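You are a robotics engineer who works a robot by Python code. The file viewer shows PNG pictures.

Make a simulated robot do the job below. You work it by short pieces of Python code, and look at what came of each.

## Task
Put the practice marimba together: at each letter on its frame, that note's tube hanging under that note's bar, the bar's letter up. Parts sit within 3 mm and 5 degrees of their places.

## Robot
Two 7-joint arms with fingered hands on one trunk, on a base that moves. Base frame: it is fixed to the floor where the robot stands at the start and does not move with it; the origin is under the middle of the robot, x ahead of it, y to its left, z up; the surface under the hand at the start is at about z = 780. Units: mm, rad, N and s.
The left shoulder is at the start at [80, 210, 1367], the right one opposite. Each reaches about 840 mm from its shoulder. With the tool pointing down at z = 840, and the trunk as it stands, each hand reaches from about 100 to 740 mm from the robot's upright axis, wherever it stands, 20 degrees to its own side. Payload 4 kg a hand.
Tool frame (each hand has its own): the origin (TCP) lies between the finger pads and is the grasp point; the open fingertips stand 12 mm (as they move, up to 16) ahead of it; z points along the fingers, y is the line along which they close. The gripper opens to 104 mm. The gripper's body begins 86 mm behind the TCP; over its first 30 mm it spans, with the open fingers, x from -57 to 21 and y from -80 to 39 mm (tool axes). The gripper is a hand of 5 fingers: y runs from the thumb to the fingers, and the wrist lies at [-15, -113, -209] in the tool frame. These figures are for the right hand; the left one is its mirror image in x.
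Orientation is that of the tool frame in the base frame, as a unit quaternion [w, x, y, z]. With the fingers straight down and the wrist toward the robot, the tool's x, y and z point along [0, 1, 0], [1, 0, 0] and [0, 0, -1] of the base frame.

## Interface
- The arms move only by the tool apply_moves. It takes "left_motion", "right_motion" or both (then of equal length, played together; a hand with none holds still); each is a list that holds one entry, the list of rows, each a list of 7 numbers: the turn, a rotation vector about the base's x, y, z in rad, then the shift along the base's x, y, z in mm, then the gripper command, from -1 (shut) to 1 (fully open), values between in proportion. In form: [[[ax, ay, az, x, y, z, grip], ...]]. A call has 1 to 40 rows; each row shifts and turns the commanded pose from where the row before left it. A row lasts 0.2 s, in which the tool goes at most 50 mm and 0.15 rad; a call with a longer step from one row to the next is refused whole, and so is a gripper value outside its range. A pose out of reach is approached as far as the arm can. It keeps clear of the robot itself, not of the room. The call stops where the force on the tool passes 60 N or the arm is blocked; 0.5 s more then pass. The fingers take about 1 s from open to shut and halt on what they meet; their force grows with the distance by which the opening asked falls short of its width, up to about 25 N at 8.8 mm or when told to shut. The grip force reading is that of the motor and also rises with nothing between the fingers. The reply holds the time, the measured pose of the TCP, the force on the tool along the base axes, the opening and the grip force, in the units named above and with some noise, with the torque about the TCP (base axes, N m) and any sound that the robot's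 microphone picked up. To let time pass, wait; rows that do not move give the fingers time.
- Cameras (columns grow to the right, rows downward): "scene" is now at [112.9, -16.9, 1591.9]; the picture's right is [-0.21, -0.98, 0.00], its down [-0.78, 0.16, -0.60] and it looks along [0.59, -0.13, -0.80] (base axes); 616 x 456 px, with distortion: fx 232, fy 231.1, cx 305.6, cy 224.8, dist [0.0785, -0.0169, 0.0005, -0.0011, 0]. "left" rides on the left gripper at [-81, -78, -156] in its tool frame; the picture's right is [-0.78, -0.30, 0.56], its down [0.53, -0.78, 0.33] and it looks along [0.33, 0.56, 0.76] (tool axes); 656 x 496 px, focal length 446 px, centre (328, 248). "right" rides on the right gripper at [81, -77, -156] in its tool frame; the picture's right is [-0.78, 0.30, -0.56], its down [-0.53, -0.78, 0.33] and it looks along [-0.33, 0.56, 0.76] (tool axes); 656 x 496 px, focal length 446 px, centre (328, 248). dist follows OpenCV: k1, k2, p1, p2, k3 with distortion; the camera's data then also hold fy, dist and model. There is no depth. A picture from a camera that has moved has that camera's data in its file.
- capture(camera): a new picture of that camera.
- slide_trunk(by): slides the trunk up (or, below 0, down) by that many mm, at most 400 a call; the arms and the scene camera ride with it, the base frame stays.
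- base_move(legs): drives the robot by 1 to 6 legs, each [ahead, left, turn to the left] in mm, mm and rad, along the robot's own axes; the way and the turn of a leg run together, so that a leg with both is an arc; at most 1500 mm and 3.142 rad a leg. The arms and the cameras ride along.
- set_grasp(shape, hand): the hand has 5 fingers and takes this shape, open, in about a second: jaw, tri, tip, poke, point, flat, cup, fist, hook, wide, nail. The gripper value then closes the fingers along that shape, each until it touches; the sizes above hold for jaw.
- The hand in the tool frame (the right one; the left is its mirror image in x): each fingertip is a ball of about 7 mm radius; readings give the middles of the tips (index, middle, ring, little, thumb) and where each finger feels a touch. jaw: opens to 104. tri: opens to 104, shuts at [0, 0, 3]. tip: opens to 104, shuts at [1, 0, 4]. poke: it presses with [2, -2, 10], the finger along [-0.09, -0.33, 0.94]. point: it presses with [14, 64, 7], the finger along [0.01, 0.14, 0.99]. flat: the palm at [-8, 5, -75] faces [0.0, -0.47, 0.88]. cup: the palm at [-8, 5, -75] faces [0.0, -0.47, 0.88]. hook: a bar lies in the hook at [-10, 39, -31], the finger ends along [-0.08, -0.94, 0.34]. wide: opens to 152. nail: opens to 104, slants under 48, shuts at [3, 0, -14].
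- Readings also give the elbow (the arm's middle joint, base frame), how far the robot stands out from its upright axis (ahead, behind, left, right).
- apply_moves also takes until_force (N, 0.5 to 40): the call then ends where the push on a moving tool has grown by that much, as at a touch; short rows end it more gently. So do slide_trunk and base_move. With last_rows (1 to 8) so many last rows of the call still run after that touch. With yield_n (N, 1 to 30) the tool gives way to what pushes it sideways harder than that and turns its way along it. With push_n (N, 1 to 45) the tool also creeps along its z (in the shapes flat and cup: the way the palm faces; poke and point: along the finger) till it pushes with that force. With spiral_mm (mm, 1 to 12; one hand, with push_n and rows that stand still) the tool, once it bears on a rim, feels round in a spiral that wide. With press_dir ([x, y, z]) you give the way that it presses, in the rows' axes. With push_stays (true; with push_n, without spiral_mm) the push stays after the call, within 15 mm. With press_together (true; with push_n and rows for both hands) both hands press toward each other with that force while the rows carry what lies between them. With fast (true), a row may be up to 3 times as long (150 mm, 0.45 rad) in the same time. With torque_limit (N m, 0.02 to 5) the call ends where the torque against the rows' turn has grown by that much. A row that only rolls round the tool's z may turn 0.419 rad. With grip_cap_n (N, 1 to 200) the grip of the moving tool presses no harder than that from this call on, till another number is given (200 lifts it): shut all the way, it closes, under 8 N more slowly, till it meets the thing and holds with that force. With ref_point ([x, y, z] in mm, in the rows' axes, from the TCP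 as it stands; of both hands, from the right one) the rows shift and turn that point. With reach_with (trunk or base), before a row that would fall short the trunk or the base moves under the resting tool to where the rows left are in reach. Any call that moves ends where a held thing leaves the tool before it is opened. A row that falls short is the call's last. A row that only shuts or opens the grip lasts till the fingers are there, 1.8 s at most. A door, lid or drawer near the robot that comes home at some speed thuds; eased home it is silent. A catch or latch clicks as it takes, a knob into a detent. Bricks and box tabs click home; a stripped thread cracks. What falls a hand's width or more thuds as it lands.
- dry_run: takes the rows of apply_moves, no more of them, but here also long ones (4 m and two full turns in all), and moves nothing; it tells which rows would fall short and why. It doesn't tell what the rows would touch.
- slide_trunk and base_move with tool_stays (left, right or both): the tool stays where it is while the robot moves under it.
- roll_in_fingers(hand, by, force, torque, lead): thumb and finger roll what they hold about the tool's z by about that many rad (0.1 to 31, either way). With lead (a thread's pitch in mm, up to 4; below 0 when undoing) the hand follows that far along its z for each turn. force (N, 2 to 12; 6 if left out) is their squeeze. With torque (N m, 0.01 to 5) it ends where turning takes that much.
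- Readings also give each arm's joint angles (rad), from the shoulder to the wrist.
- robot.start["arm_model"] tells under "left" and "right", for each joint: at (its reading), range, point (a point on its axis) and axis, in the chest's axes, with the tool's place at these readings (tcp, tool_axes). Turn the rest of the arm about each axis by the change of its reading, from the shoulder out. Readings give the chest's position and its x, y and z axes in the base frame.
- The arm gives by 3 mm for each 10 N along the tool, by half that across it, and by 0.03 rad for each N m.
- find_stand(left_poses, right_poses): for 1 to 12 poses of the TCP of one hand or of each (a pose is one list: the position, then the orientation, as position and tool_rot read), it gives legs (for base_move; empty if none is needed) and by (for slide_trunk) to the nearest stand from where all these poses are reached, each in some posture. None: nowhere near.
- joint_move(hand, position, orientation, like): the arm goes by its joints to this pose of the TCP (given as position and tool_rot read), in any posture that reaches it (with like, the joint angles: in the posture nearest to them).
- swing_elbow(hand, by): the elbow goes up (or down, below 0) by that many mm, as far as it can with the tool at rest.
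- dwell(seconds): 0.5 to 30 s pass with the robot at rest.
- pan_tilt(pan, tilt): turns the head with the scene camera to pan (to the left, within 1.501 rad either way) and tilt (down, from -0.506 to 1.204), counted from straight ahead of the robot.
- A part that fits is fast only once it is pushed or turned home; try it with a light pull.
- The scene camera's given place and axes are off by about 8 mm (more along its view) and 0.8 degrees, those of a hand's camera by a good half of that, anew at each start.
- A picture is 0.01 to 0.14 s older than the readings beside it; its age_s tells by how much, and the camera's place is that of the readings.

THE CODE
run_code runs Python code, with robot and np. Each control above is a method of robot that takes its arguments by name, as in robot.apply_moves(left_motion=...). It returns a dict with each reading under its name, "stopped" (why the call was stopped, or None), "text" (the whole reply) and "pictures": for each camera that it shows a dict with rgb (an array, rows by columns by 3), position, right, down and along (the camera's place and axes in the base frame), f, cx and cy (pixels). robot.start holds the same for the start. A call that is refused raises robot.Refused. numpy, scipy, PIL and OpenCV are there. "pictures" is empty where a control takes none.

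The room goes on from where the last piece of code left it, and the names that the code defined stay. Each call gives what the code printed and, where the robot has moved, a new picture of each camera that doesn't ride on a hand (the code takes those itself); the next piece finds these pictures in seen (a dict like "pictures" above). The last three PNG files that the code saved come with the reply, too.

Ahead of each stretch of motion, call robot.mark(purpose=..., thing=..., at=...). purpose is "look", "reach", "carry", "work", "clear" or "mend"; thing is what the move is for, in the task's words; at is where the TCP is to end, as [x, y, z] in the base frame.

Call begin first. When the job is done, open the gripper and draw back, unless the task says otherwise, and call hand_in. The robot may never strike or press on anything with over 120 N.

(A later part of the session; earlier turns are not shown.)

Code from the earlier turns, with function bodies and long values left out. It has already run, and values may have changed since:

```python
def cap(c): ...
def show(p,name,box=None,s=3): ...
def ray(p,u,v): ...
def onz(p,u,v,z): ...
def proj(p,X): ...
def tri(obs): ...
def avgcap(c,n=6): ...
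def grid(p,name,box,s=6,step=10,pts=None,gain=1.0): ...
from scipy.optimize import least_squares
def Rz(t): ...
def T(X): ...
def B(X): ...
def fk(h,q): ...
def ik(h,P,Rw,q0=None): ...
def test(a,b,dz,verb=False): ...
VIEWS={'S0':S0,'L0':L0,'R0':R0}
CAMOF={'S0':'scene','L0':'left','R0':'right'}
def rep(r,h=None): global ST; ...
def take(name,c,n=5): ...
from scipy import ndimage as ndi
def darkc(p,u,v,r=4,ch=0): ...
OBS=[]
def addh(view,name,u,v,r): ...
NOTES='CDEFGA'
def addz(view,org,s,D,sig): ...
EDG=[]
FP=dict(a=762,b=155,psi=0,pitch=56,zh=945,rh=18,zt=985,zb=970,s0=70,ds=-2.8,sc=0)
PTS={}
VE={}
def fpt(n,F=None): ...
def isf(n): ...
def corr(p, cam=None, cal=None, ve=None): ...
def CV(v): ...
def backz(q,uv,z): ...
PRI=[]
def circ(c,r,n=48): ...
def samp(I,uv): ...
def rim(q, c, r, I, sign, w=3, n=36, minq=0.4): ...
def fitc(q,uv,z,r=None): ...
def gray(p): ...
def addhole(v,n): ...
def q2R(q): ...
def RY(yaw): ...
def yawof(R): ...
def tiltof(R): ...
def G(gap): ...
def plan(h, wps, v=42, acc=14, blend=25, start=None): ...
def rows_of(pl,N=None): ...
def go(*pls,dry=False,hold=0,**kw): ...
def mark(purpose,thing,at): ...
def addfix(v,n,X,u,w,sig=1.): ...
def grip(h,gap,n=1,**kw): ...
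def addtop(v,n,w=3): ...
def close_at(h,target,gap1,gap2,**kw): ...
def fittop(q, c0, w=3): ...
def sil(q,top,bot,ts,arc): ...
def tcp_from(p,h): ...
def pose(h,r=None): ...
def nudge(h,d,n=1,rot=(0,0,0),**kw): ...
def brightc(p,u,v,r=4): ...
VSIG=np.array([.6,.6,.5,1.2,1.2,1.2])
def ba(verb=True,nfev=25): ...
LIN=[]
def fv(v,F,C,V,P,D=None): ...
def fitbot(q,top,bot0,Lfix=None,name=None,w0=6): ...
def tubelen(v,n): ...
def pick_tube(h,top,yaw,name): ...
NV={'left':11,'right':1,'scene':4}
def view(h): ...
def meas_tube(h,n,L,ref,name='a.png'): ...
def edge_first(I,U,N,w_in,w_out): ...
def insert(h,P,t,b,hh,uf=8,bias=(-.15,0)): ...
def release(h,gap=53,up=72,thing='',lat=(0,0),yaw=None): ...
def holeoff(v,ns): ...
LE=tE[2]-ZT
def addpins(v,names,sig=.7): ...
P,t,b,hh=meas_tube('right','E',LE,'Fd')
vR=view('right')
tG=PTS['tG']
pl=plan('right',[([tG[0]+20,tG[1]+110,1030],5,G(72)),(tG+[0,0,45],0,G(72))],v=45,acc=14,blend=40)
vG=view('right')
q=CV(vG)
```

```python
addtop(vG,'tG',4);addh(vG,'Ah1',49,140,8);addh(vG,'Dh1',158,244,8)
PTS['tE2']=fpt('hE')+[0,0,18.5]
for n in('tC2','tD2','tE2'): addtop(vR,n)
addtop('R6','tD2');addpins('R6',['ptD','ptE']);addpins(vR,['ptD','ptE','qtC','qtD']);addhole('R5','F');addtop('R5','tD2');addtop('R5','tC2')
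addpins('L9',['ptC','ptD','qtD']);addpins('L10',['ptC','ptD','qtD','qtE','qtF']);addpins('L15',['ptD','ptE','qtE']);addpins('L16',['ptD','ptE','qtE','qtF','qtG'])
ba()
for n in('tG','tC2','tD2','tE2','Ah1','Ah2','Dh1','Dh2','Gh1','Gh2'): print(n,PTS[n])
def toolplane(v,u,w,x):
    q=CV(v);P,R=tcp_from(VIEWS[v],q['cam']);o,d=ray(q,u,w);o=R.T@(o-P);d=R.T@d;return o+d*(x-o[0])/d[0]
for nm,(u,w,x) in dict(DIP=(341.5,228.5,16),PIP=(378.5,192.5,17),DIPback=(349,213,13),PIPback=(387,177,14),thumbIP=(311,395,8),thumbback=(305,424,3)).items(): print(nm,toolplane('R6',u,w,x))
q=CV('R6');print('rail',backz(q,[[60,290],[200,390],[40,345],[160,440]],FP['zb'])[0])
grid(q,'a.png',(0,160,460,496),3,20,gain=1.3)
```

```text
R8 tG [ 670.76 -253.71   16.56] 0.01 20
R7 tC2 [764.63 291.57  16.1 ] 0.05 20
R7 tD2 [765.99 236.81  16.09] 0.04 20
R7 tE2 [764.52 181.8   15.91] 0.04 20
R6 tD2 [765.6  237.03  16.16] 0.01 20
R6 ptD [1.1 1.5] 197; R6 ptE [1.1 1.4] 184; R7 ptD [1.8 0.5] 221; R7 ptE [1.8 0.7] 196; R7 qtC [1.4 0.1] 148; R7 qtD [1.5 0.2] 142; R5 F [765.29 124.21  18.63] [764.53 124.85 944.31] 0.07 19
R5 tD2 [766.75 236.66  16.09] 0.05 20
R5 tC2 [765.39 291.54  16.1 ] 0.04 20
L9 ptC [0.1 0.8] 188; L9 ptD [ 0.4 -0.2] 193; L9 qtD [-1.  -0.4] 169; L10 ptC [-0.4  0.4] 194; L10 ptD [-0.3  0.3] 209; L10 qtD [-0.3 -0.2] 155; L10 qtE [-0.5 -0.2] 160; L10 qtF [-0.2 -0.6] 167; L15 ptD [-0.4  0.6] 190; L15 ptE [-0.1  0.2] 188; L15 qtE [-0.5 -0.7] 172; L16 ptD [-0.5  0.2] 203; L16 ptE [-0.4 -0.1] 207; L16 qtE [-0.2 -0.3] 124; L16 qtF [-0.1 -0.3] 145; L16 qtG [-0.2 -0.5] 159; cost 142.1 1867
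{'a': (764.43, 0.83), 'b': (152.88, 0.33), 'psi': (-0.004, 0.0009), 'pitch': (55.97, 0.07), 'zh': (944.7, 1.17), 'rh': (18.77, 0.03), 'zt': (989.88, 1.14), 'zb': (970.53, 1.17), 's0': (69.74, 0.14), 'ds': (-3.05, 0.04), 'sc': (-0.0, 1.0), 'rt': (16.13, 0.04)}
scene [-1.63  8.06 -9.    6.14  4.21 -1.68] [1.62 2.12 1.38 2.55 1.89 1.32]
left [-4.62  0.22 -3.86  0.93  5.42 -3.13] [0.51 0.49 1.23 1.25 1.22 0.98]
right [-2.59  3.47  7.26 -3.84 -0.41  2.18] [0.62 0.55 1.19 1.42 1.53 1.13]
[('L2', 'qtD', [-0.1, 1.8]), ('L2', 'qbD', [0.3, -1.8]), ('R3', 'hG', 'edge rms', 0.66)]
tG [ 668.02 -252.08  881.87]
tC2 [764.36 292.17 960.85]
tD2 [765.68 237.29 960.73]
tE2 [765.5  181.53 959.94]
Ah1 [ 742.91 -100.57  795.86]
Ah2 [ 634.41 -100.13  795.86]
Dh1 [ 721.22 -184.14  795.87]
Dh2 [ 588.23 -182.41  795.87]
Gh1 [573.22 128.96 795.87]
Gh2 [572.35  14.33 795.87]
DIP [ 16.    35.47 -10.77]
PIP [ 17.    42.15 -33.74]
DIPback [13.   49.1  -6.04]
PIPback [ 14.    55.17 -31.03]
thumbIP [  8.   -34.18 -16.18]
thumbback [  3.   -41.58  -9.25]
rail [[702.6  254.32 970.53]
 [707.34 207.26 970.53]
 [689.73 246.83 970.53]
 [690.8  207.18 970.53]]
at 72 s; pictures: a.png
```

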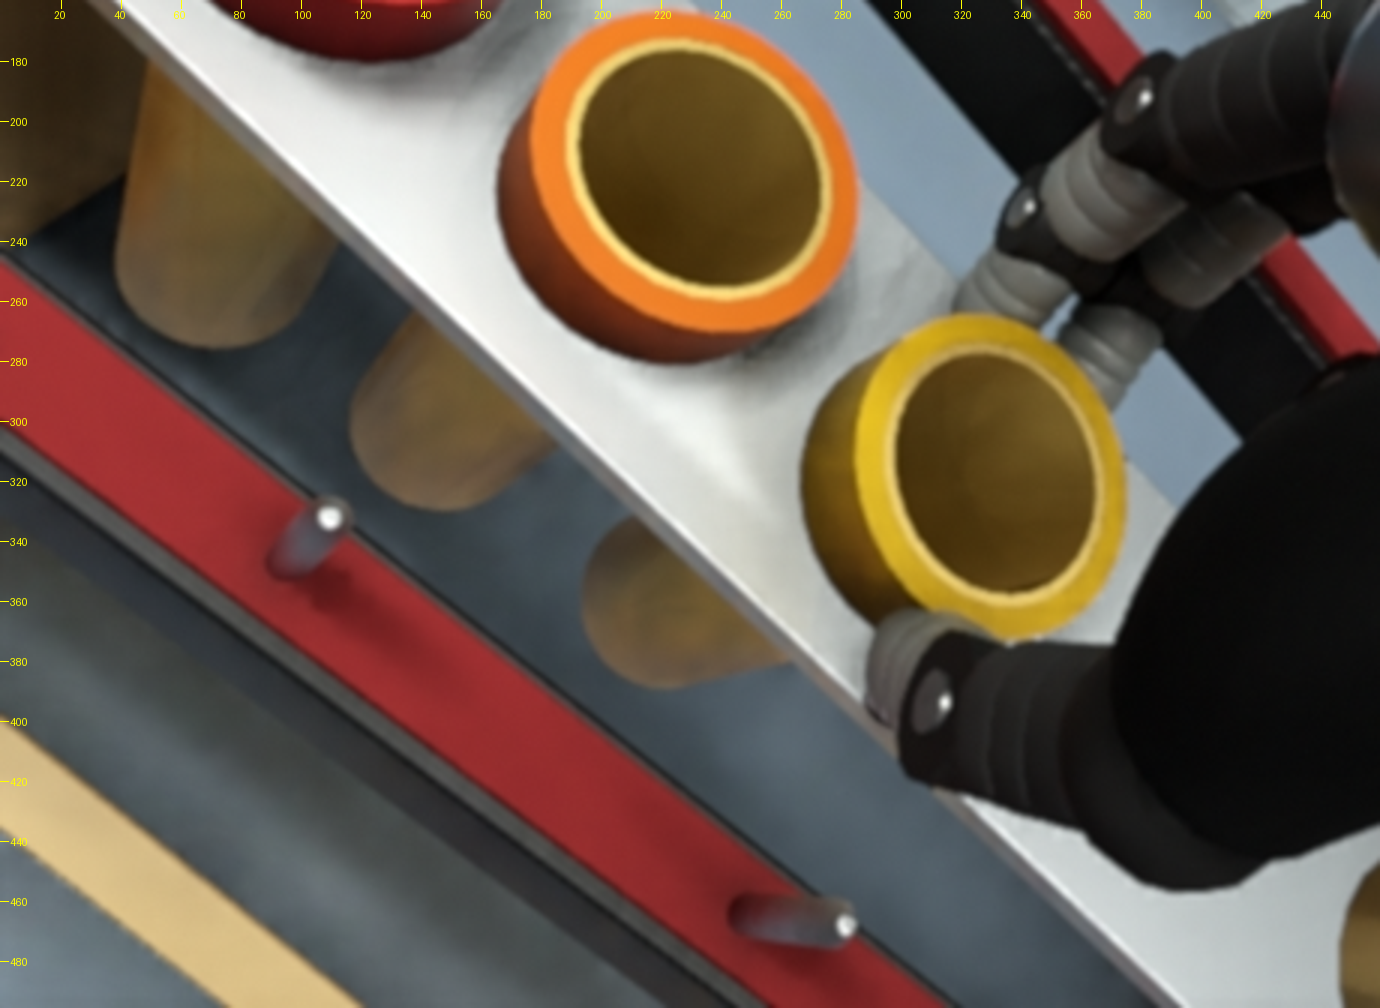

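```python
tG=PTS['tG'];LG=tG[2]-785.3
r=pick_tube('right',tG+[0,0,1],0,'G tube')
assert r['right_grasp_force']>8
P,R=pose('right');h=fpt('hG');zc=990+18+LG-3
at=np.array([h[0]-1,h[1]-2,h[2]+12+LG-2.5])
mark('carry','G tube',[at[0],at[1],960])
pl=plan('right',[([P[0],P[1],P[2]+70],0),([725,-90,zc],18),([at[0],at[1],zc+5],33),(at,33)],v=42,acc=12,blend=22)
go(pl,dry=True);r=go(pl,hold=1);print(r['right_fingertips'])
P,t,b,hh=meas_tube('right','G',LG,'F')
q=CV('R%d'%NV['right']);grid(q,'b.png',(0,0,656,496),2,20,gain=1.2,pts=np.r_[proj(q,circ(hh,18.8,24)),proj(q,[fpt(k+n) for k in('pt','qt') for n in NOTES])])
```

```text
t=74.3 stopped=None
 right T=[ 666.73 -253.32  881.1 ] F=[0.8, 0.3, -0.5] tq=[-0.01, -0.01, 0.0] gap=38.0 gf=24.8
[[9.0, 27.0, 4.4], [-8.9, 26.0, 2.9], [-25.0, -7.4, -57.0], [-35.9, -8.1, -62.7], [-0.4, -25.4, 3.0]] [[7.9, 21.5, 4.7], [-8.3, 22.0, 2.7], None, None, [1.2, -19.8, 2.6]]
every row is in reach
right fingertips at the last pose, as now bent (base frame): [[756.0, -213.0, 1048.0], [758.0, -230.0, 1048.0], [729.0, -253.0, 1108.0], [730.0, -264.0, 1114.0], [706.0, -231.0, 1048.0]]
t=78.1 stopped=None
 right T=[ 763.39   66.61 1051.5 ] F=[0.7, 0.0, -0.4] tq=[0.01, 0.0, 0.0] gap=35.3 gf=12.3
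   right yaw 33.02 tilt [0.05, 0.13] q [0.476, 0.473, -0.625, 1.733, 0.513, -1.487, -0.281]
   ["right joints allow a turn about the tool's z of: [1.571, -2.967]"]
[[8.9, 25.4, 3.9], [-6.9, 24.8, 3.4], [-26.0, -5.2, -65.8], [-36.9, -6.6, -69.7], [1.1, -25.9, 3.2]]
   ref F [0.82 1.75] 18.6 0.08 36
R9 TCP [ 762.81   68.19 1050.03] top [ 749.65   71.51 1072.1 ] bot [755.77  71.06 975.72] hole [764.91  70.68 944.7 ] bot-hole [-9.14  0.38 31.02] axis hit-hole [-7.17  0.23] tilt 3.6 rms 0.84
at 78 s; pictures: scene, a.png, b.png
```

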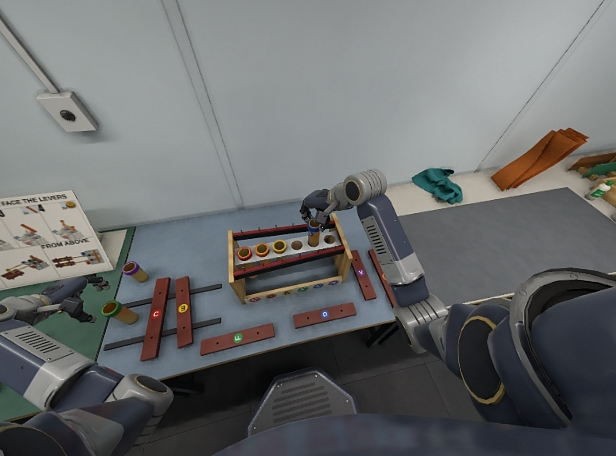

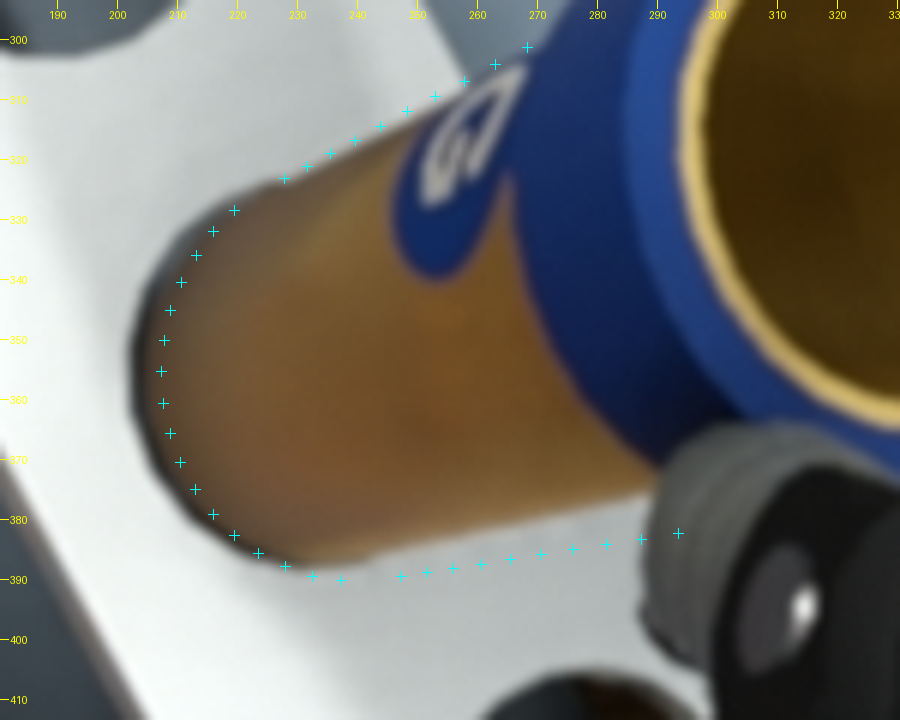

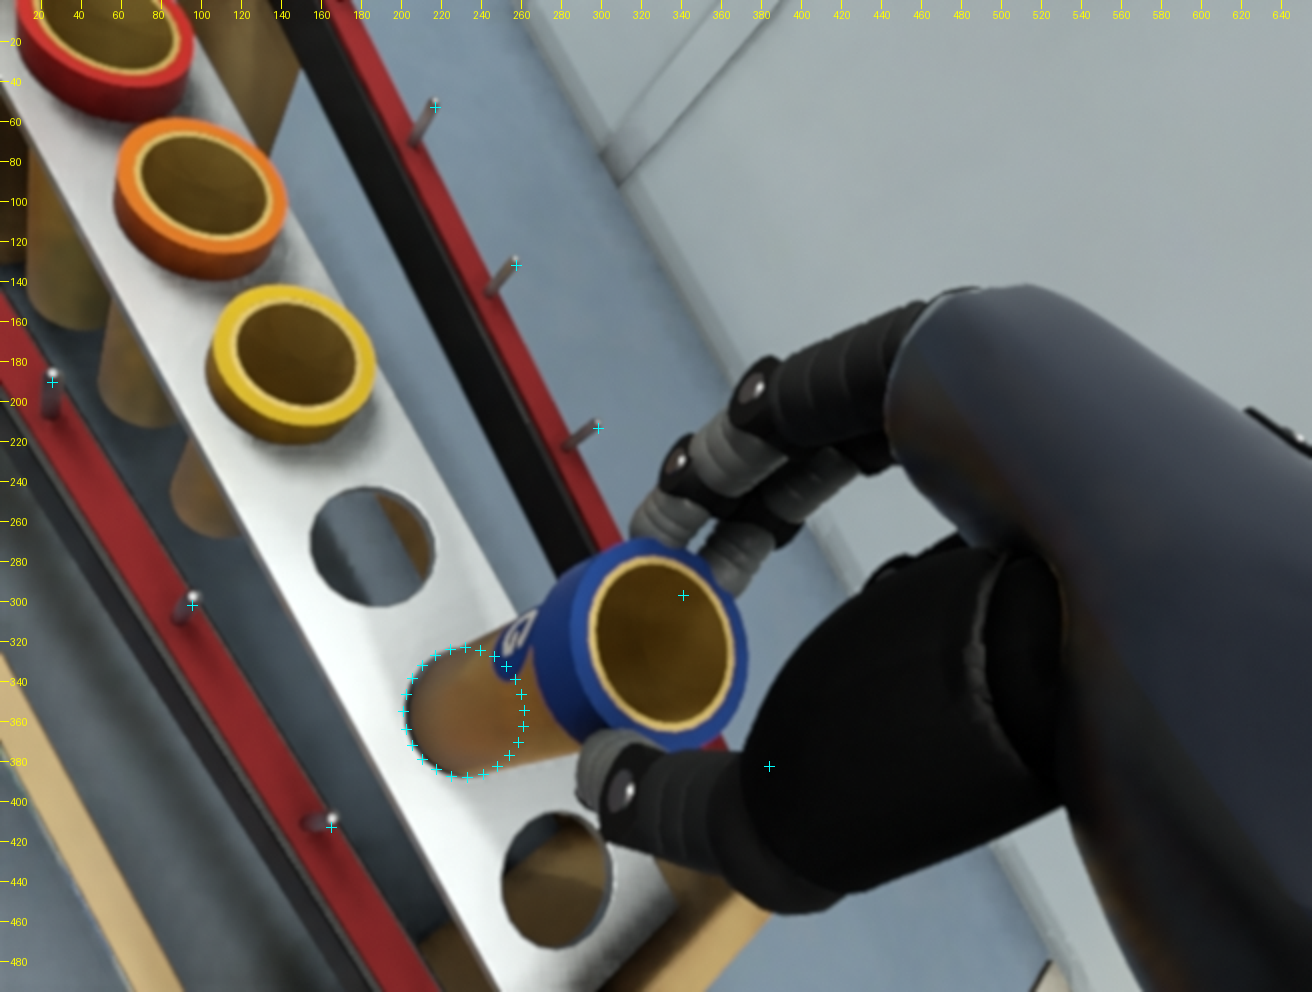

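```python
def brass(q):
    I=np.asarray(q['rgb'],float);return (I[:,:,0]+I[:,:,1])/2
def fittop(q,c0,w=3):
    c=np.array(c0,float);Ib=brass(q)
    # coarse: slide the circle to the best dark-inside / bright-rim contrast
    best=None
    for dx in np.arange(-w-1,w+1.01,.5):
        for dy in np.arange(-w-1,w+1.01,.5):
            cc=c+[dx,dy,0];a=ndi.map_coordinates(Ib,proj(q,circ(cc,16.9,24))[:,::-1].T,order=1);b_=ndi.map_coordinates(Ib,proj(q,circ(cc,15.1,24))[:,::-1].T,order=1)
            s=np.mean(np.clip(a-b_,-40,60))-.5*np.mean(np.clip(b_-90,0,None))
            if best is None or s>best[0]: best=(s,cc)
    c=best[1]
    for k in range(3):
        uv=rim(q,c,FP['rt'],gray(q),1,1.3 if k==0 else .8,n=36)
        def f(x):
            X,_=backz(q,uv,c[2]+x[2]);return np.linalg.norm(X[:,:2]-c[:2]-x[:2],axis=1)-RTC[q['cam']]
        c=c+least_squares(f,np.zeros(3),loss='cauchy',f_scale=.15).x
    return c
RTC={'left':16.13,'right':16.13}
v='R9'
for n in 'FA': addhole(v,n)
for n in('tD2','tE2'): addtop(v,n,2.5)
q=CV(v)
for n,(u,w) in dict(ptD=(26,185.5),ptE=(96,297),ptF=(166,408),qtC=(217,50),qtD=(257.5,129),qtE=(298.5,210)).items():
    c=brightc(q,u,w,3);OBS.append((v,n,c[0],c[1],.7))
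# separate apparent radii per camera
FP['drt']=0.;FP['drh']=0.
PRI.append(lambda F,P:np.array([F['drt']/.3,F['drh']/.3]))
def fv(v,F,C,V,P,D=None):
    res=[];q=corr(VIEWS[v],cal=C[CAMOF[v]],ve=V[v]);O=[o for o in OBS if o[0]==v];rgt=CAMOF[v]=='right'
    if O:
        X=np.array([fpt(o[1],F) if isf(o[1]) else P[o[1]] for o in O]);e=proj(q,X)-np.array([o[2:4] for o in O])
        res.append((e/np.array([o[4] for o in O])[:,None]).ravel())
        if D is not None: D+=[(v,o[1],np.round(k,1).tolist()) for o,k in zip(O,e) if np.linalg.norm(k)>2.5*o[4]]
    for vv,n,uv in EDG:
        if vv!=v: continue
        c,rr,dr,sg=(fpt(n,F),F['rh'],F['drh'],.9) if isf(n) else (P[n],F['rt'],F['drt'],.5)
        X,t=backz(q,uv,c[2]);e=(np.linalg.norm(X-c,axis=1)-rr)*q['f']/t-(dr if rgt else 0);res.append(e/sg)
        if D is not None and np.sqrt(np.mean(e**2))>.5: D.append((v,n,'edge rms',round(float(np.sqrt(np.mean(e**2))),2)))
    for vv,n,uv in LIN:
        if vv!=v: continue
        e=linres(q,n,uv,F);res.append(e/.7)
        if D is not None and np.sqrt(np.mean(e**2))>.5: D.append((v,n,'line rms',round(float(np.sqrt(np.mean(e**2))),2)))
    res.append(V[v]/(VSIG*(1.5 if v[1:]=='0' else 1)))
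    return np.concatenate(res)
ba()
for n in('tG','tC2','tD2','tE2'): print(n,PTS[n])
for v in VE: print(v,VE[v],end='; ')
P,t,b,hh=meas_tube('right','G',LG,'FA')
```

```text
R9 F [765.14 126.66  18.61] [764.32 124.9  944.7 ] 0.11 24
R9 A [764.73  14.55  18.55] [763.87  12.96 944.7 ] 0.07 22
R9 tD2 [766.55 239.27  16.13] 0.02 20
R9 tE2 [766.41 183.9   16.15] 0.03 20
cost 2612.4 1973
{'a': (764.4, 0.77), 'b': (152.83, 0.33), 'psi': (-0.0045, 0.0009), 'pitch': (55.95, 0.07), 'zh': (944.5, 1.11), 'rh': (18.83, 0.03), 'zt': (989.57, 1.09), 'zb': (970.28, 1.11), 's0': (69.95, 0.14), 'ds': (-3.1, 0.04), 'sc': (-0.0, 1.0), 'rt': (16.16, 0.04), 'drt': (-0.4, 0.08), 'drh': (-0.33, 0.07)}
scene [-1.27  8.4  -9.3   6.45  3.86 -1.54] [1.62 2.13 1.34 2.55 1.89 1.32]
left [-4.19  0.16 -4.27  0.6   3.71 -3.04] [0.52 0.49 1.17 1.25 1.25 0.97]
right [-3.3   3.42  6.89 -4.7   2.16  1.51] [0.61 0.53 1.13 1.4  1.53 1.07]
[('L2', 'qtD', [-0.2, 2.1]), ('R9', 'ptD', [-66.7, -108.2]), ('R9', 'ptE', [-66.9, -108.4]), ('R9', 'ptF', [-67.3, -109.0]), ('R9', 'qtC', [-37.8, -73.5]), ('R9', 'qtD', [-38.9, -75.5]), ('R9', 'qtE', [-40.9, -78.1]), ('R9', 'hF', 'edge rms', 1.22)]
tG [ 667.03 -251.14  883.89]
tC2 [763.36 291.61 962.69]
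tD2 [764.4  237.24 963.19]
tE2 [763.88 182.21 963.1 ]
L0 [ 0.1  -0.8   0.26 -0.36  2.54 -1.75]; L1 [ 0.31  0.11  0.31 -0.55  0.48 -0.2 ]; R0 [-0.61 -0.09 -0.27 -0.39 -1.91  0.27]; R1 [-0.07 -0.36  0.48 -0.33 -0.14  1.41]; S0 [ 0.06 -0.03  0.03 -0.05  0.31 -0.  ]; S1 [-0.03  0.07  0.03  0.14  0.1   0.09]; L2 [ 0.31 -0.39 -0.26  0.46  0.04 -0.09]; S2 [-0.04 -0.01 -0.06  0.06 -0.21 -0.07]; L3 [-0.83 -0.41 -0.33  0.71 -0.36  0.49]; L5 [ 0.28  0.   -0.23 -0.2   0.01 -0.48]; L10 [ 0.66  0.16 -0.18 -0.09  0.61  0.09]; L11 [-0.31 -0.44 -0.12  0.34 -0.65 -0.55]; L6 [-0.21 -0.14  0.25  0.2  -0.47 -0.03]; L7 [ 0.08 -0.03 -0.03  0.02  0.1  -0.06]; L8 [ 0.13 -0.62 -0.01  0.72  0.18 -0.3 ]; L9 [ 0.53 -0.08  0.26  0.46  0.81  0.45]; S4 [ 0.03  0.01 -0.   -0.09  0.03 -0.04]; L13 [ 0.1   0.4  -0.21 -0.37  0.3   0.32]; L14 [-0.32  0.4   0.11 -0.38 -0.44  0.36]; L15 [ 0.22  0.82  0.56 -0.46  0.18  0.38]; L16 [-0.7   0.41 -0.21 -0.92 -0.99  0.12]; L17 [-0.6   0.23 -0.01  0.23 -0.63  0.09]; R2 [ 0.51 -0.13  0.33  0.11  0.35  0.07]; R3 [-0.23  0.32  1.02  0.89 -0.47 -0.78]; R5 [-0.82  0.15 -0.03  0.3  -0.71 -0.75]; R6 [ 0.52 -0.4  -0.19  0.64  1.    0.63]; R7 [-0.14 -0.23 -0.06  0.08 -0.2   0.32]; R8 [ 0.37  0.51 -0.11 -0.36  0.31  0.13]; R9 [-0.05  0.31 -2.11 -1.48  0.77 -1.01];    ref F [0.77 1.61] 18.62 0.1 36
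   ref A [0.89 1.26] 18.6 0.06 34
R10 TCP [ 762.81   68.19 1050.03] top [ 762.68   70.01 1051.04] bot [762.01  70.5  954.47] hole [764.85  70.34 944.5 ] bot-hole [-2.84  0.16  9.97] axis hit-hole [-2.9   0.21] tilt 0.5 rms 0.47
at 78 s; pictures: a.png
```

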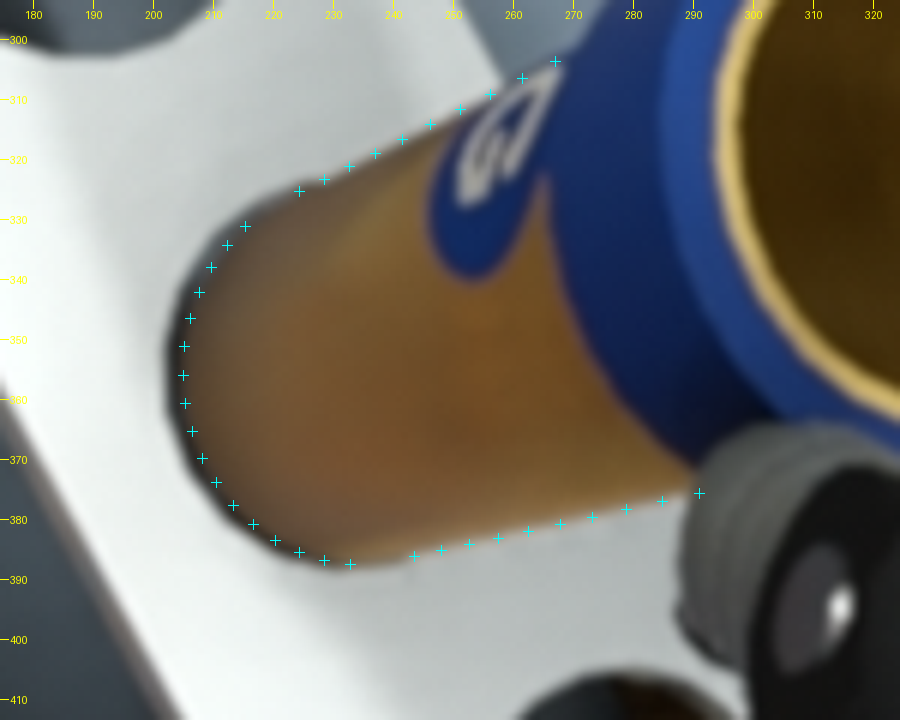

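```python
ren=dict(ptD='ptE',ptE='ptF',ptF='ptG',qtC='qtD',qtD='qtE',qtE='qtF')
OBS[:]=[(o[0],ren[o[1]],*o[2:]) if o[0]=='R9' and o[1] in ren else o for o in OBS]
ba()
for n in('tG','tE','tC2','tD2','tE2','tF','tA','Fh1','tCb'): print(n,PTS[n])
RTC={'left':FP['rt'],'right':FP['rt']+FP['drt']*.42};LG=PTS['tG'][2]-785.3;print(LG)
P,t,b,hh=meas_tube('right','G',LG,'FA')
```

```text
cost 128.1 1973
{'a': (763.85, 0.78), 'b': (152.86, 0.33), 'psi': (-0.004, 0.0009), 'pitch': (55.92, 0.07), 'zh': (945.5, 1.12), 'rh': (18.8, 0.03), 'zt': (990.71, 1.09), 'zb': (971.3, 1.12), 's0': (69.75, 0.13), 'ds': (-3.08, 0.04), 'sc': (0.0, 1.0), 'rt': (16.24, 0.04), 'drt': (-0.34, 0.07), 'drh': (-0.36, 0.07)}
scene [-1.27  7.76 -9.49  5.75  3.85 -1.77] [1.61 2.11 1.35 2.54 1.88 1.32]
left [-4.58  0.21 -4.87  0.73  4.74 -2.94] [0.51 0.49 1.17 1.24 1.22 0.97]
right [-2.53  3.55  6.59 -4.6  -0.41  1.87] [0.58 0.51 1.14 1.28 1.41 1.03]
[('L2', 'qtD', [-0.1, 1.8]), ('R0', 'ptE', [1.0, -1.2])]
tG [ 667.41 -251.66  882.99]
tE [ 856.86 -127.62  901.77]
tC2 [763.72 291.97 961.77]
tD2 [765.1  237.19 961.52]
tE2 [764.59 181.69 961.52]
tF [707.58 680.98 893.82]
tA [851.32 676.4  869.04]
Fh1 [564.66 413.66 796.62]
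tCb [826.98 408.25 787.7 ]
97.69370809127406
   ref F [0.76 1.39] 18.57 0.1 36
   ref A [0.85 1.28] 18.54 0.07 34
R11 TCP [ 762.81   68.19 1050.03] top [ 762.56   69.79 1051.49] bot [762.19  70.27 953.8 ] hole [764.32  70.31 945.5 ] bot-hole [-2.12 -0.04  8.3 ] axis hit-hole [-2.16  0.  ] tilt 0.4 rms 0.35
at 78 s; pictures: a.png
```

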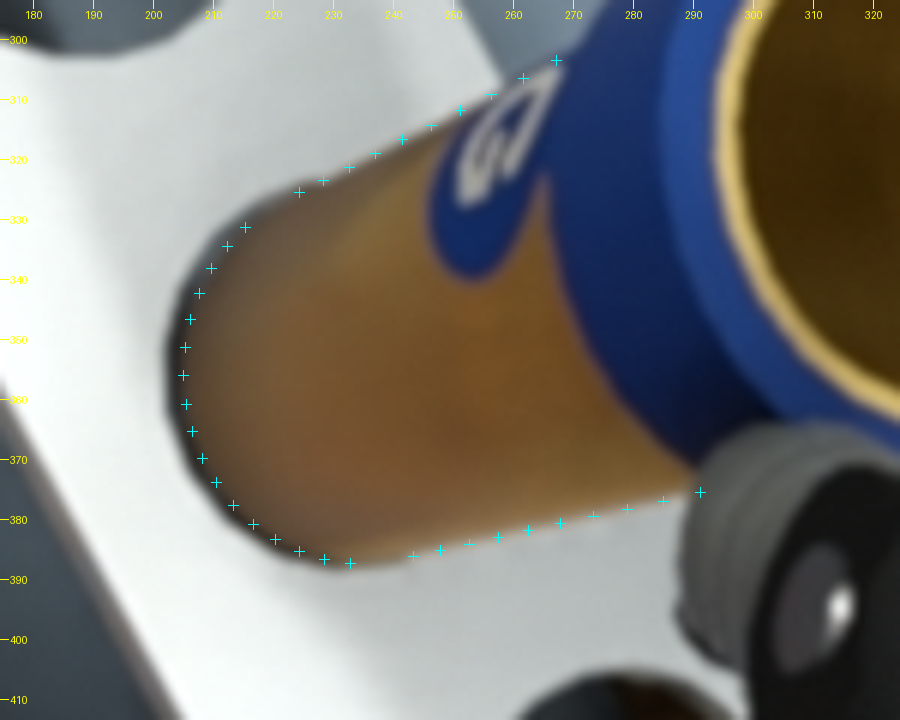

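```python
ZT=786.3;LG=PTS['tG'][2]-ZT
r=nudge('right',[1.9,0,-5.5],2)
P,t,b,hh=meas_tube('right','G',LG,'FA')
```

```text
t=78.8 stopped=None
 right T=[ 764.64   65.39 1047.  ] F=[-0.4, -0.5, -1.8] tq=[0.01, -0.03, -0.03] gap=35.3 gf=11.9
   ref F [ 1.16 -1.01] 18.53 0.11 36
   ref A [ 1.43 -0.89] 18.51 0.07 34
R12 TCP [ 765.18   65.68 1043.63] top [ 764.77   67.29 1045.28] bot [764.3   67.65 948.58] hole [764.8   68.02 945.5 ] bot-hole [-0.5  -0.37  3.09] axis hit-hole [-0.52 -0.36] tilt 0.3 rms 0.41
at 79 s; pictures: scene, a.png
```

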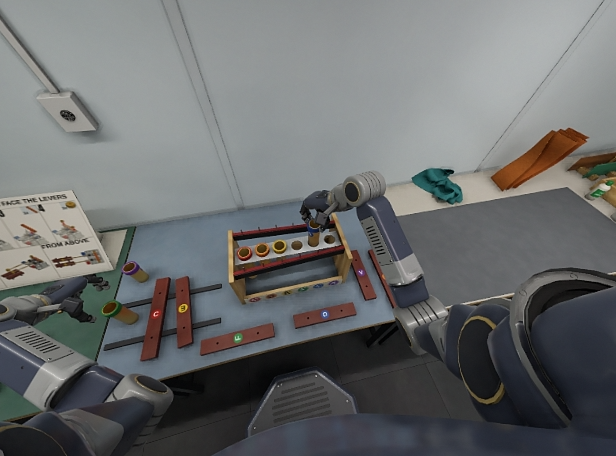

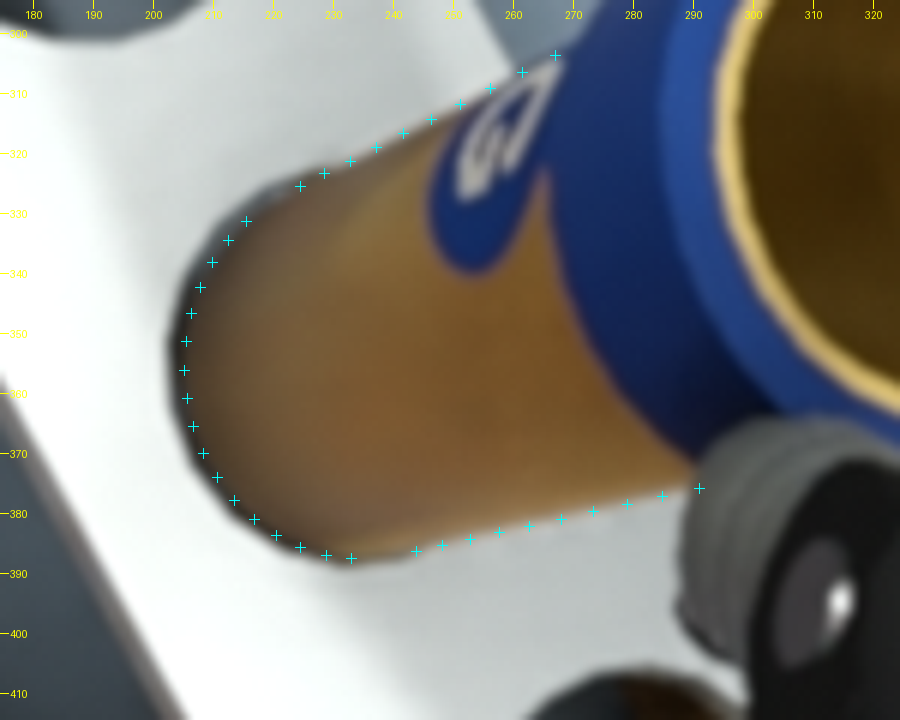

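```python
def insert(h,P,t,b,hh,uf=8,bias=(0,0),over=2.5):
    d=hh-b+np.r_[bias,0];p1=P+[d[0],d[1],min(d[2]+1,-1)];p1b=p1+[0,0,-5];p2=P+(hh+[0,0,16]-t)+[0,0,-over]
    pl=plan(h,[(p1,),(p1b,),(p2,)],v=5,acc=2.5,blend=0,start=(P,pose(h)[1]))
    r=go(pl,until_force=uf);v=view(h);q=CV(v);P,R=pose(h);t=fittop(q,P+R@[2 if h=='left' else -2,1,-2.5],4);print(v,'TCP',P,'top',t,'top-hole',t-hh,r.get(h+'_touch'))
    grid(q,'a.png',(150,100,656,496) if h=='left' else (0,100,506,496),2,20,gain=1.2);return r
r=insert('right',P,t,b,hh)
```

```text
t=83.1 stopped=None
 right T=[764.67  67.45 961.5 ] F=[-0.2, 0.3, 3.3] tq=[0.03, -0.01, 0.01] gap=36.6 gf=15.9
   right yaw 33.06 tilt [0.21, -0.05] q [0.494, 0.319, -0.639, 1.567, 0.461, -1.229, -0.429]
   ["right joints allow a turn about the tool's z of: [3.491, -2.793]"]
R13 TCP [764.06  68.48 959.6 ] top [763.39  69.77 962.3 ] top-hole [-1.41  1.75 16.81] [[7.9, 21.1, 4.5], [-7.8, 19.7, 3.4], None, None, [1.5, -20.5, 2.8]]
at 83 s; pictures: scene, a.png
```

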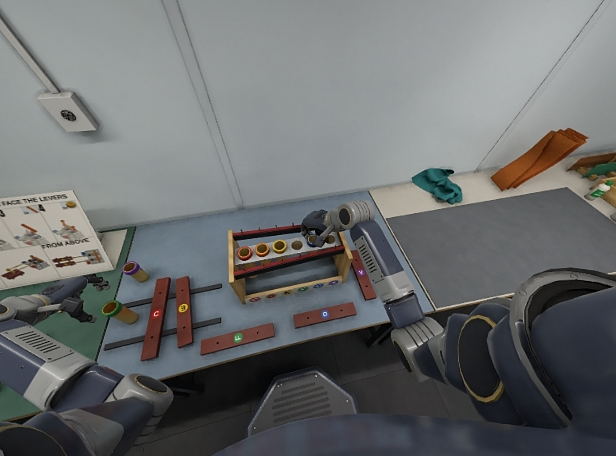

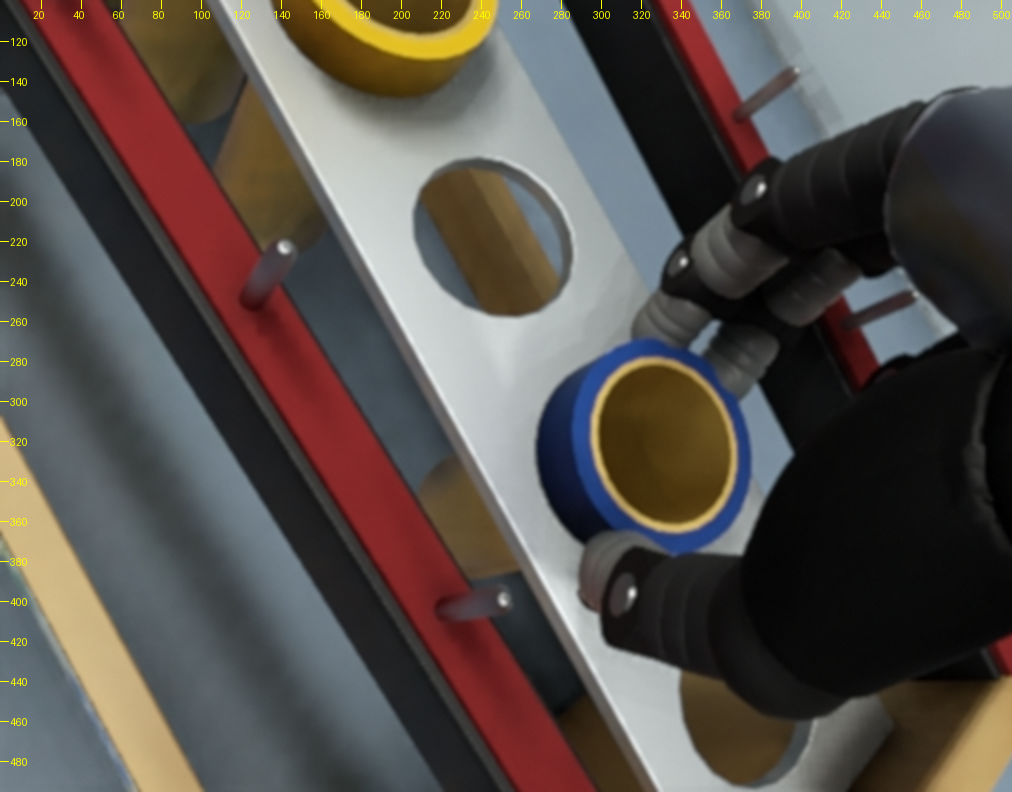

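```python
r=release('right',gap=49,thing='G tube')
vR=view('right')
cA=(PTS['Ah1']+PTS['Ah2'])/2
mark('reach','A bar',cA+[0,0,2])
pl=plan('right',[([cA[0]+10,cA[1]-15,1030],75,G(56)),([cA[0],cA[1]-10,915],90,G(56))],v=42,acc=14,blend=30)
go(pl,dry=True);r=go(pl)
vA=view('right');q=CV(vA);print(vR,vA)
grid(q,'b.png',(0,0,656,496),2,20,pts=proj(q,[PTS[k] for k in('Ah1','Ah2','Dh1','Dh2')]),gain=1.2)
RTC={'left':FP['rt'],'right':FP['rt']+FP['drt']*.42}
tF=PTS['tF'];LF=tF[2]-ZT;print(fittop(CV('L17'),tF),tF)
r=pick_tube('left',tF+[0,0,1],0,'F tube')
assert r['left_grasp_force']>8
P,R=pose('left');h=fpt('hF');zc=991+18+LF-2
at=np.array([h[0]-1,h[1]-1,h[2]+12+LF-1.5])
mark('carry','F tube',[at[0],at[1],960])
pl=plan('left',[([P[0],P[1],P[2]+60],0),([735,420,zc],-12),([at[0],at[1],zc+5],-25),(at,-25)],v=44,acc=12,blend=22)
go(pl,dry=True);r=go(pl,hold=1);print(r['left_fingertips'])
PTS['tG2']=fpt('hG')+[0,0,16];addtop(vR,'tG2')
P,t,b,hh=meas_tube('left','F',LF,'A')
q=CV('L%d'%NV['left']);grid(q,'c.png',(0,0,656,496),2,20,gain=1.2,pts=np.r_[proj(q,circ(hh,18.8,24)),proj(q,[fpt(k+n) for k in('pt','qt') for n in NOTES])])
```

```text
t=86.3 stopped=None
 right T=[ 765.83   65.65 1033.5 ] F=[-0.3, -0.6, 0.7] tq=[-0.03, 0.01, -0.02] gap=49.1 gf=0.0
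every row is in reach
right fingertips at the last pose, as now bent (base frame): [[598.0, -328.0, 910.0], [615.0, -335.0, 911.0], [615.0, -377.0, 969.0], [624.0, -383.0, 975.0], [582.0, -391.0, 911.0]]
t=89.4 stopped=None
 right T=[ 687.74 -110.07  913.3 ] F=[0.4, -0.1, -0.1] tq=[-0.01, -0.01, 0.0] gap=55.3 gf=0.0
   right yaw 89.75 tilt [0.16, -0.18] q [0.885, 0.567, -0.648, 1.093, 0.953, -1.758, -1.843]
   ["right joints allow a turn about the tool's z of: [3.665, -1.571]"]
R14 R15
[707.18 680.58 894.91] [707.58 680.98 893.82]
t=92.2 stopped=None
 left T=[705.32 683.1  889.8 ] F=[0.1, 0.3, 1.6] tq=[0.02, 0.0, 0.01] gap=36.1 gf=20.7
[[-8.2, 26.2, 4.3], [8.9, 26.4, 3.9], [25.1, -7.0, -60.1], [36.1, -8.3, -65.6], [0.1, -23.7, 2.5]] [[-7.6, 21.8, 3.7], [8.3, 21.5, 4.2], None, None, [0.2, -19.6, 2.0]]
every row is in reach
left fingertips at the last pose, as now bent (base frame): [[765.0, -195.0, 1059.0], [778.0, -183.0, 1059.0], [767.0, -148.0, 1123.0], [774.0, -140.0, 1129.0], [737.0, -153.0, 1061.0]]
t=97.4 stopped=None
 left T=[ 762.96  125.58 1060.8 ] F=[0.2, 0.7, -1.3] tq=[-0.01, 0.0, -0.01] gap=36.5 gf=16.3
   left yaw -24.74 tilt [-0.09, -0.29] q [-0.363, 0.592, -0.321, 1.524, 0.014, -1.454, 0.274]
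   ["left joints allow a turn about the tool's z of: [2.269, -2.269]"]
[[-9.8, 26.8, 3.4], [9.3, 26.7, 4.3], [24.9, -4.4, -66.1], [36.9, -5.9, -71.4], [-0.3, -23.9, 3.5]]
R14 tG2 [765.29  69.22  16.16] 0.02 20
   ref A [ 0.78 -1.02] 18.77 0.08 36
L18 TCP [ 764.18  123.57 1062.16] top [ 764.18  123.92 1068.34] bot [763.83 122.38 960.83] hole [764.51 123.87 945.5 ] bot-hole [-0.69 -1.49 15.34] axis hit-hole [-0.74 -1.71] tilt 0.8 rms 0.31
at 97 s; pictures: scene, b.png, a.png, c.png
```

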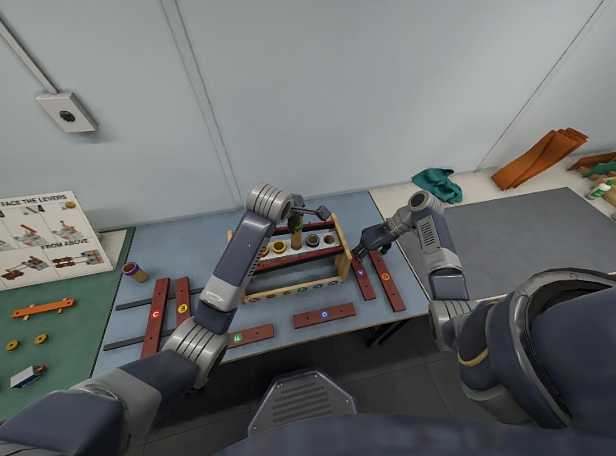

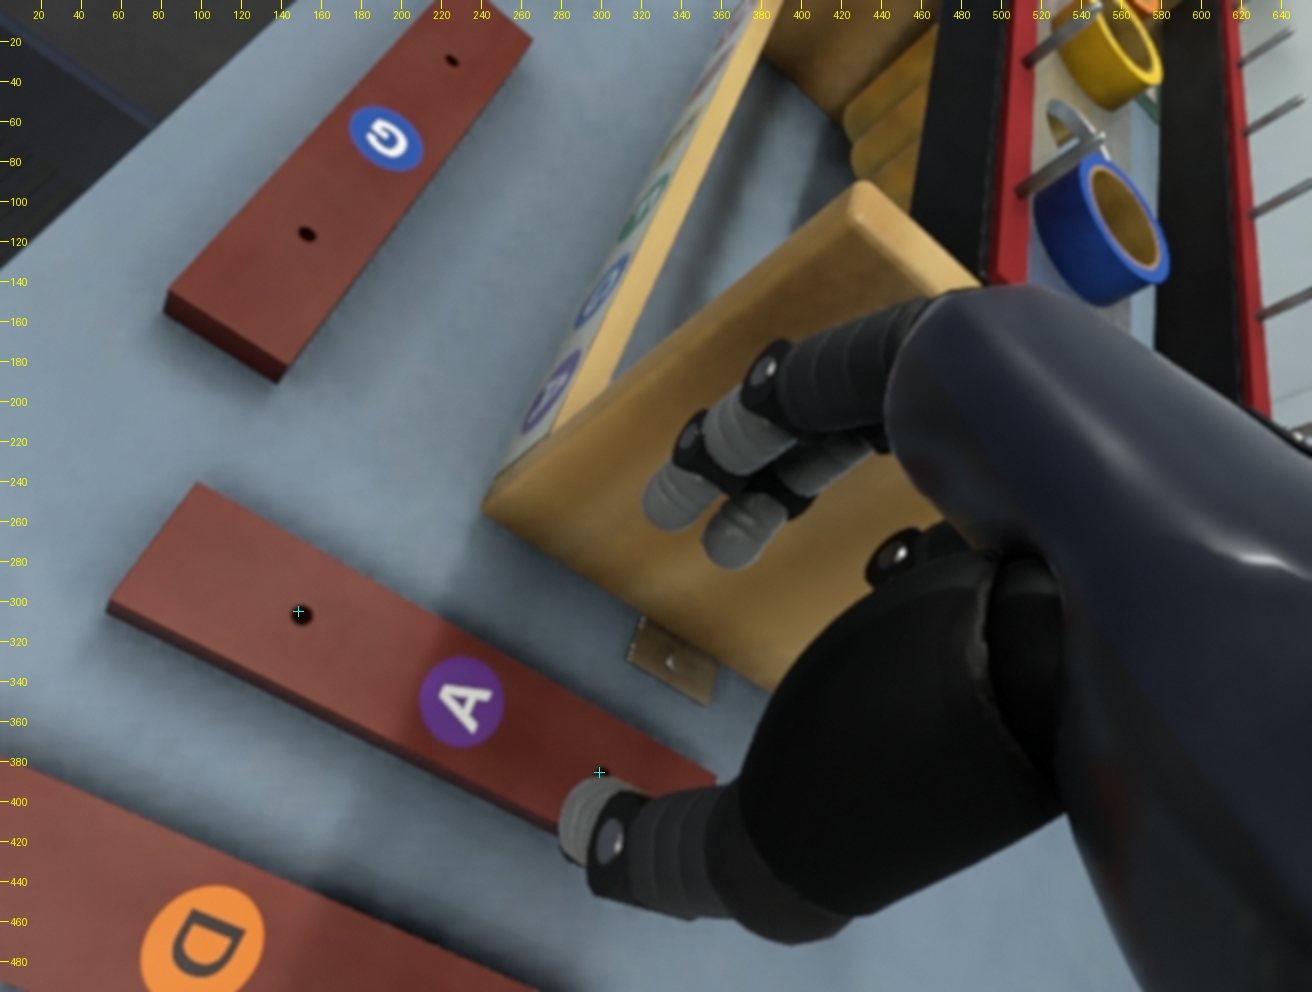

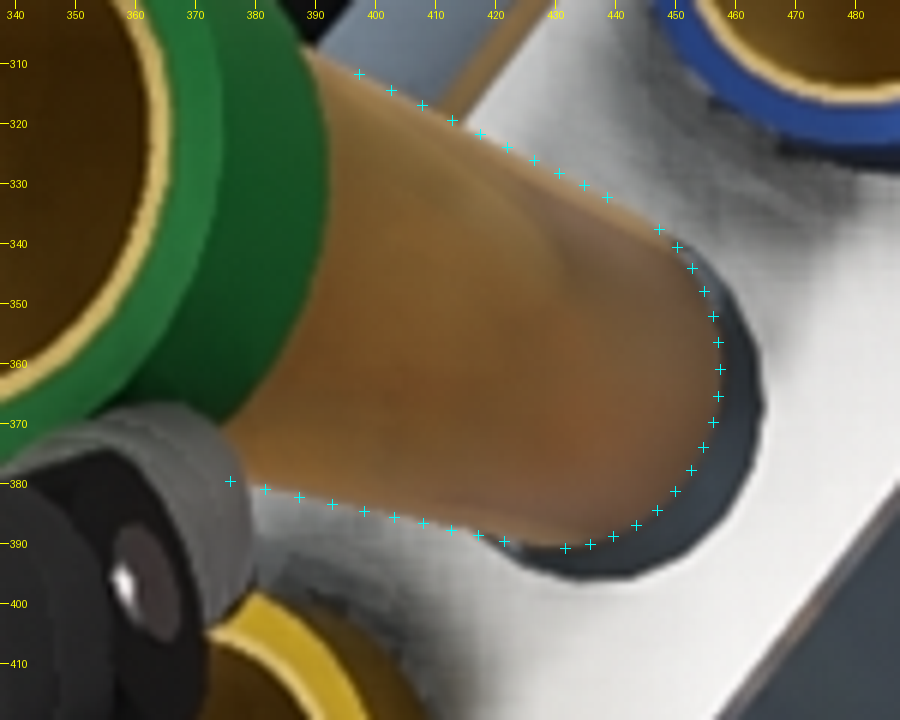

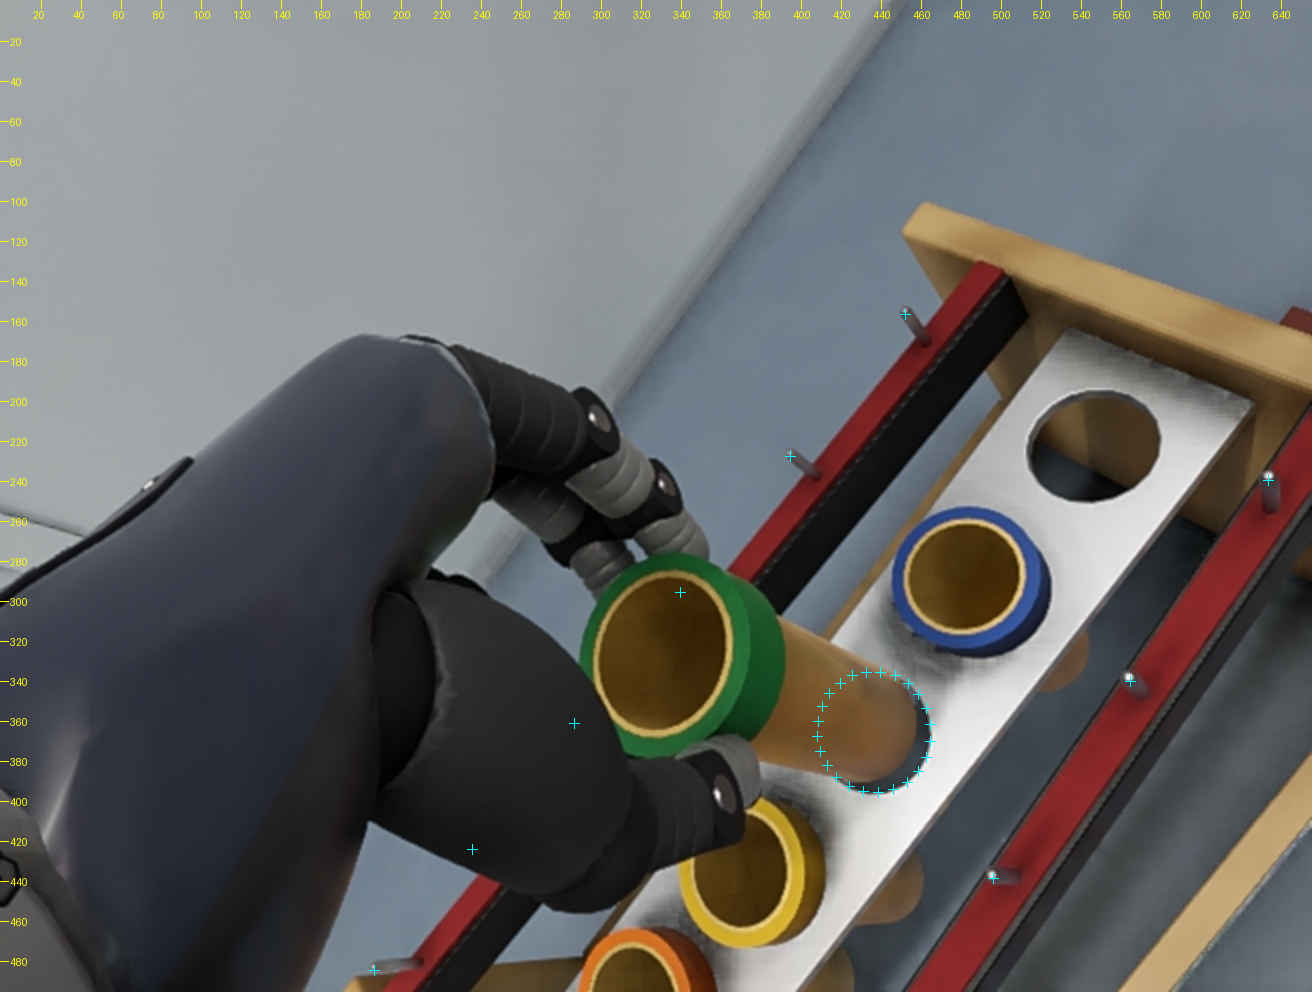

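```python
r=nudge('left',[.6,1.4,-11],3)
P,t,b,hh=meas_tube('left','F',LF,'A')
```

```text
t=98.6 stopped=None
 left T=[ 762.56  126.82 1051.5 ] F=[-1.6, 0.1, 0.9] tq=[0.01, 0.02, -0.01] gap=37.1 gf=16.1
   ref A [ 0.52 -0.09] 18.79 0.08 36
L19 TCP [ 764.05  125.9  1052.46] top [ 763.84  126.32 1058.78] bot [763.44 124.35 951.29] hole [764.26 124.8  945.5 ] bot-hole [-0.81 -0.45  5.79] axis hit-hole [-0.83 -0.55] tilt 1.1 rms 0.34
at 99 s; pictures: scene, a.png
```

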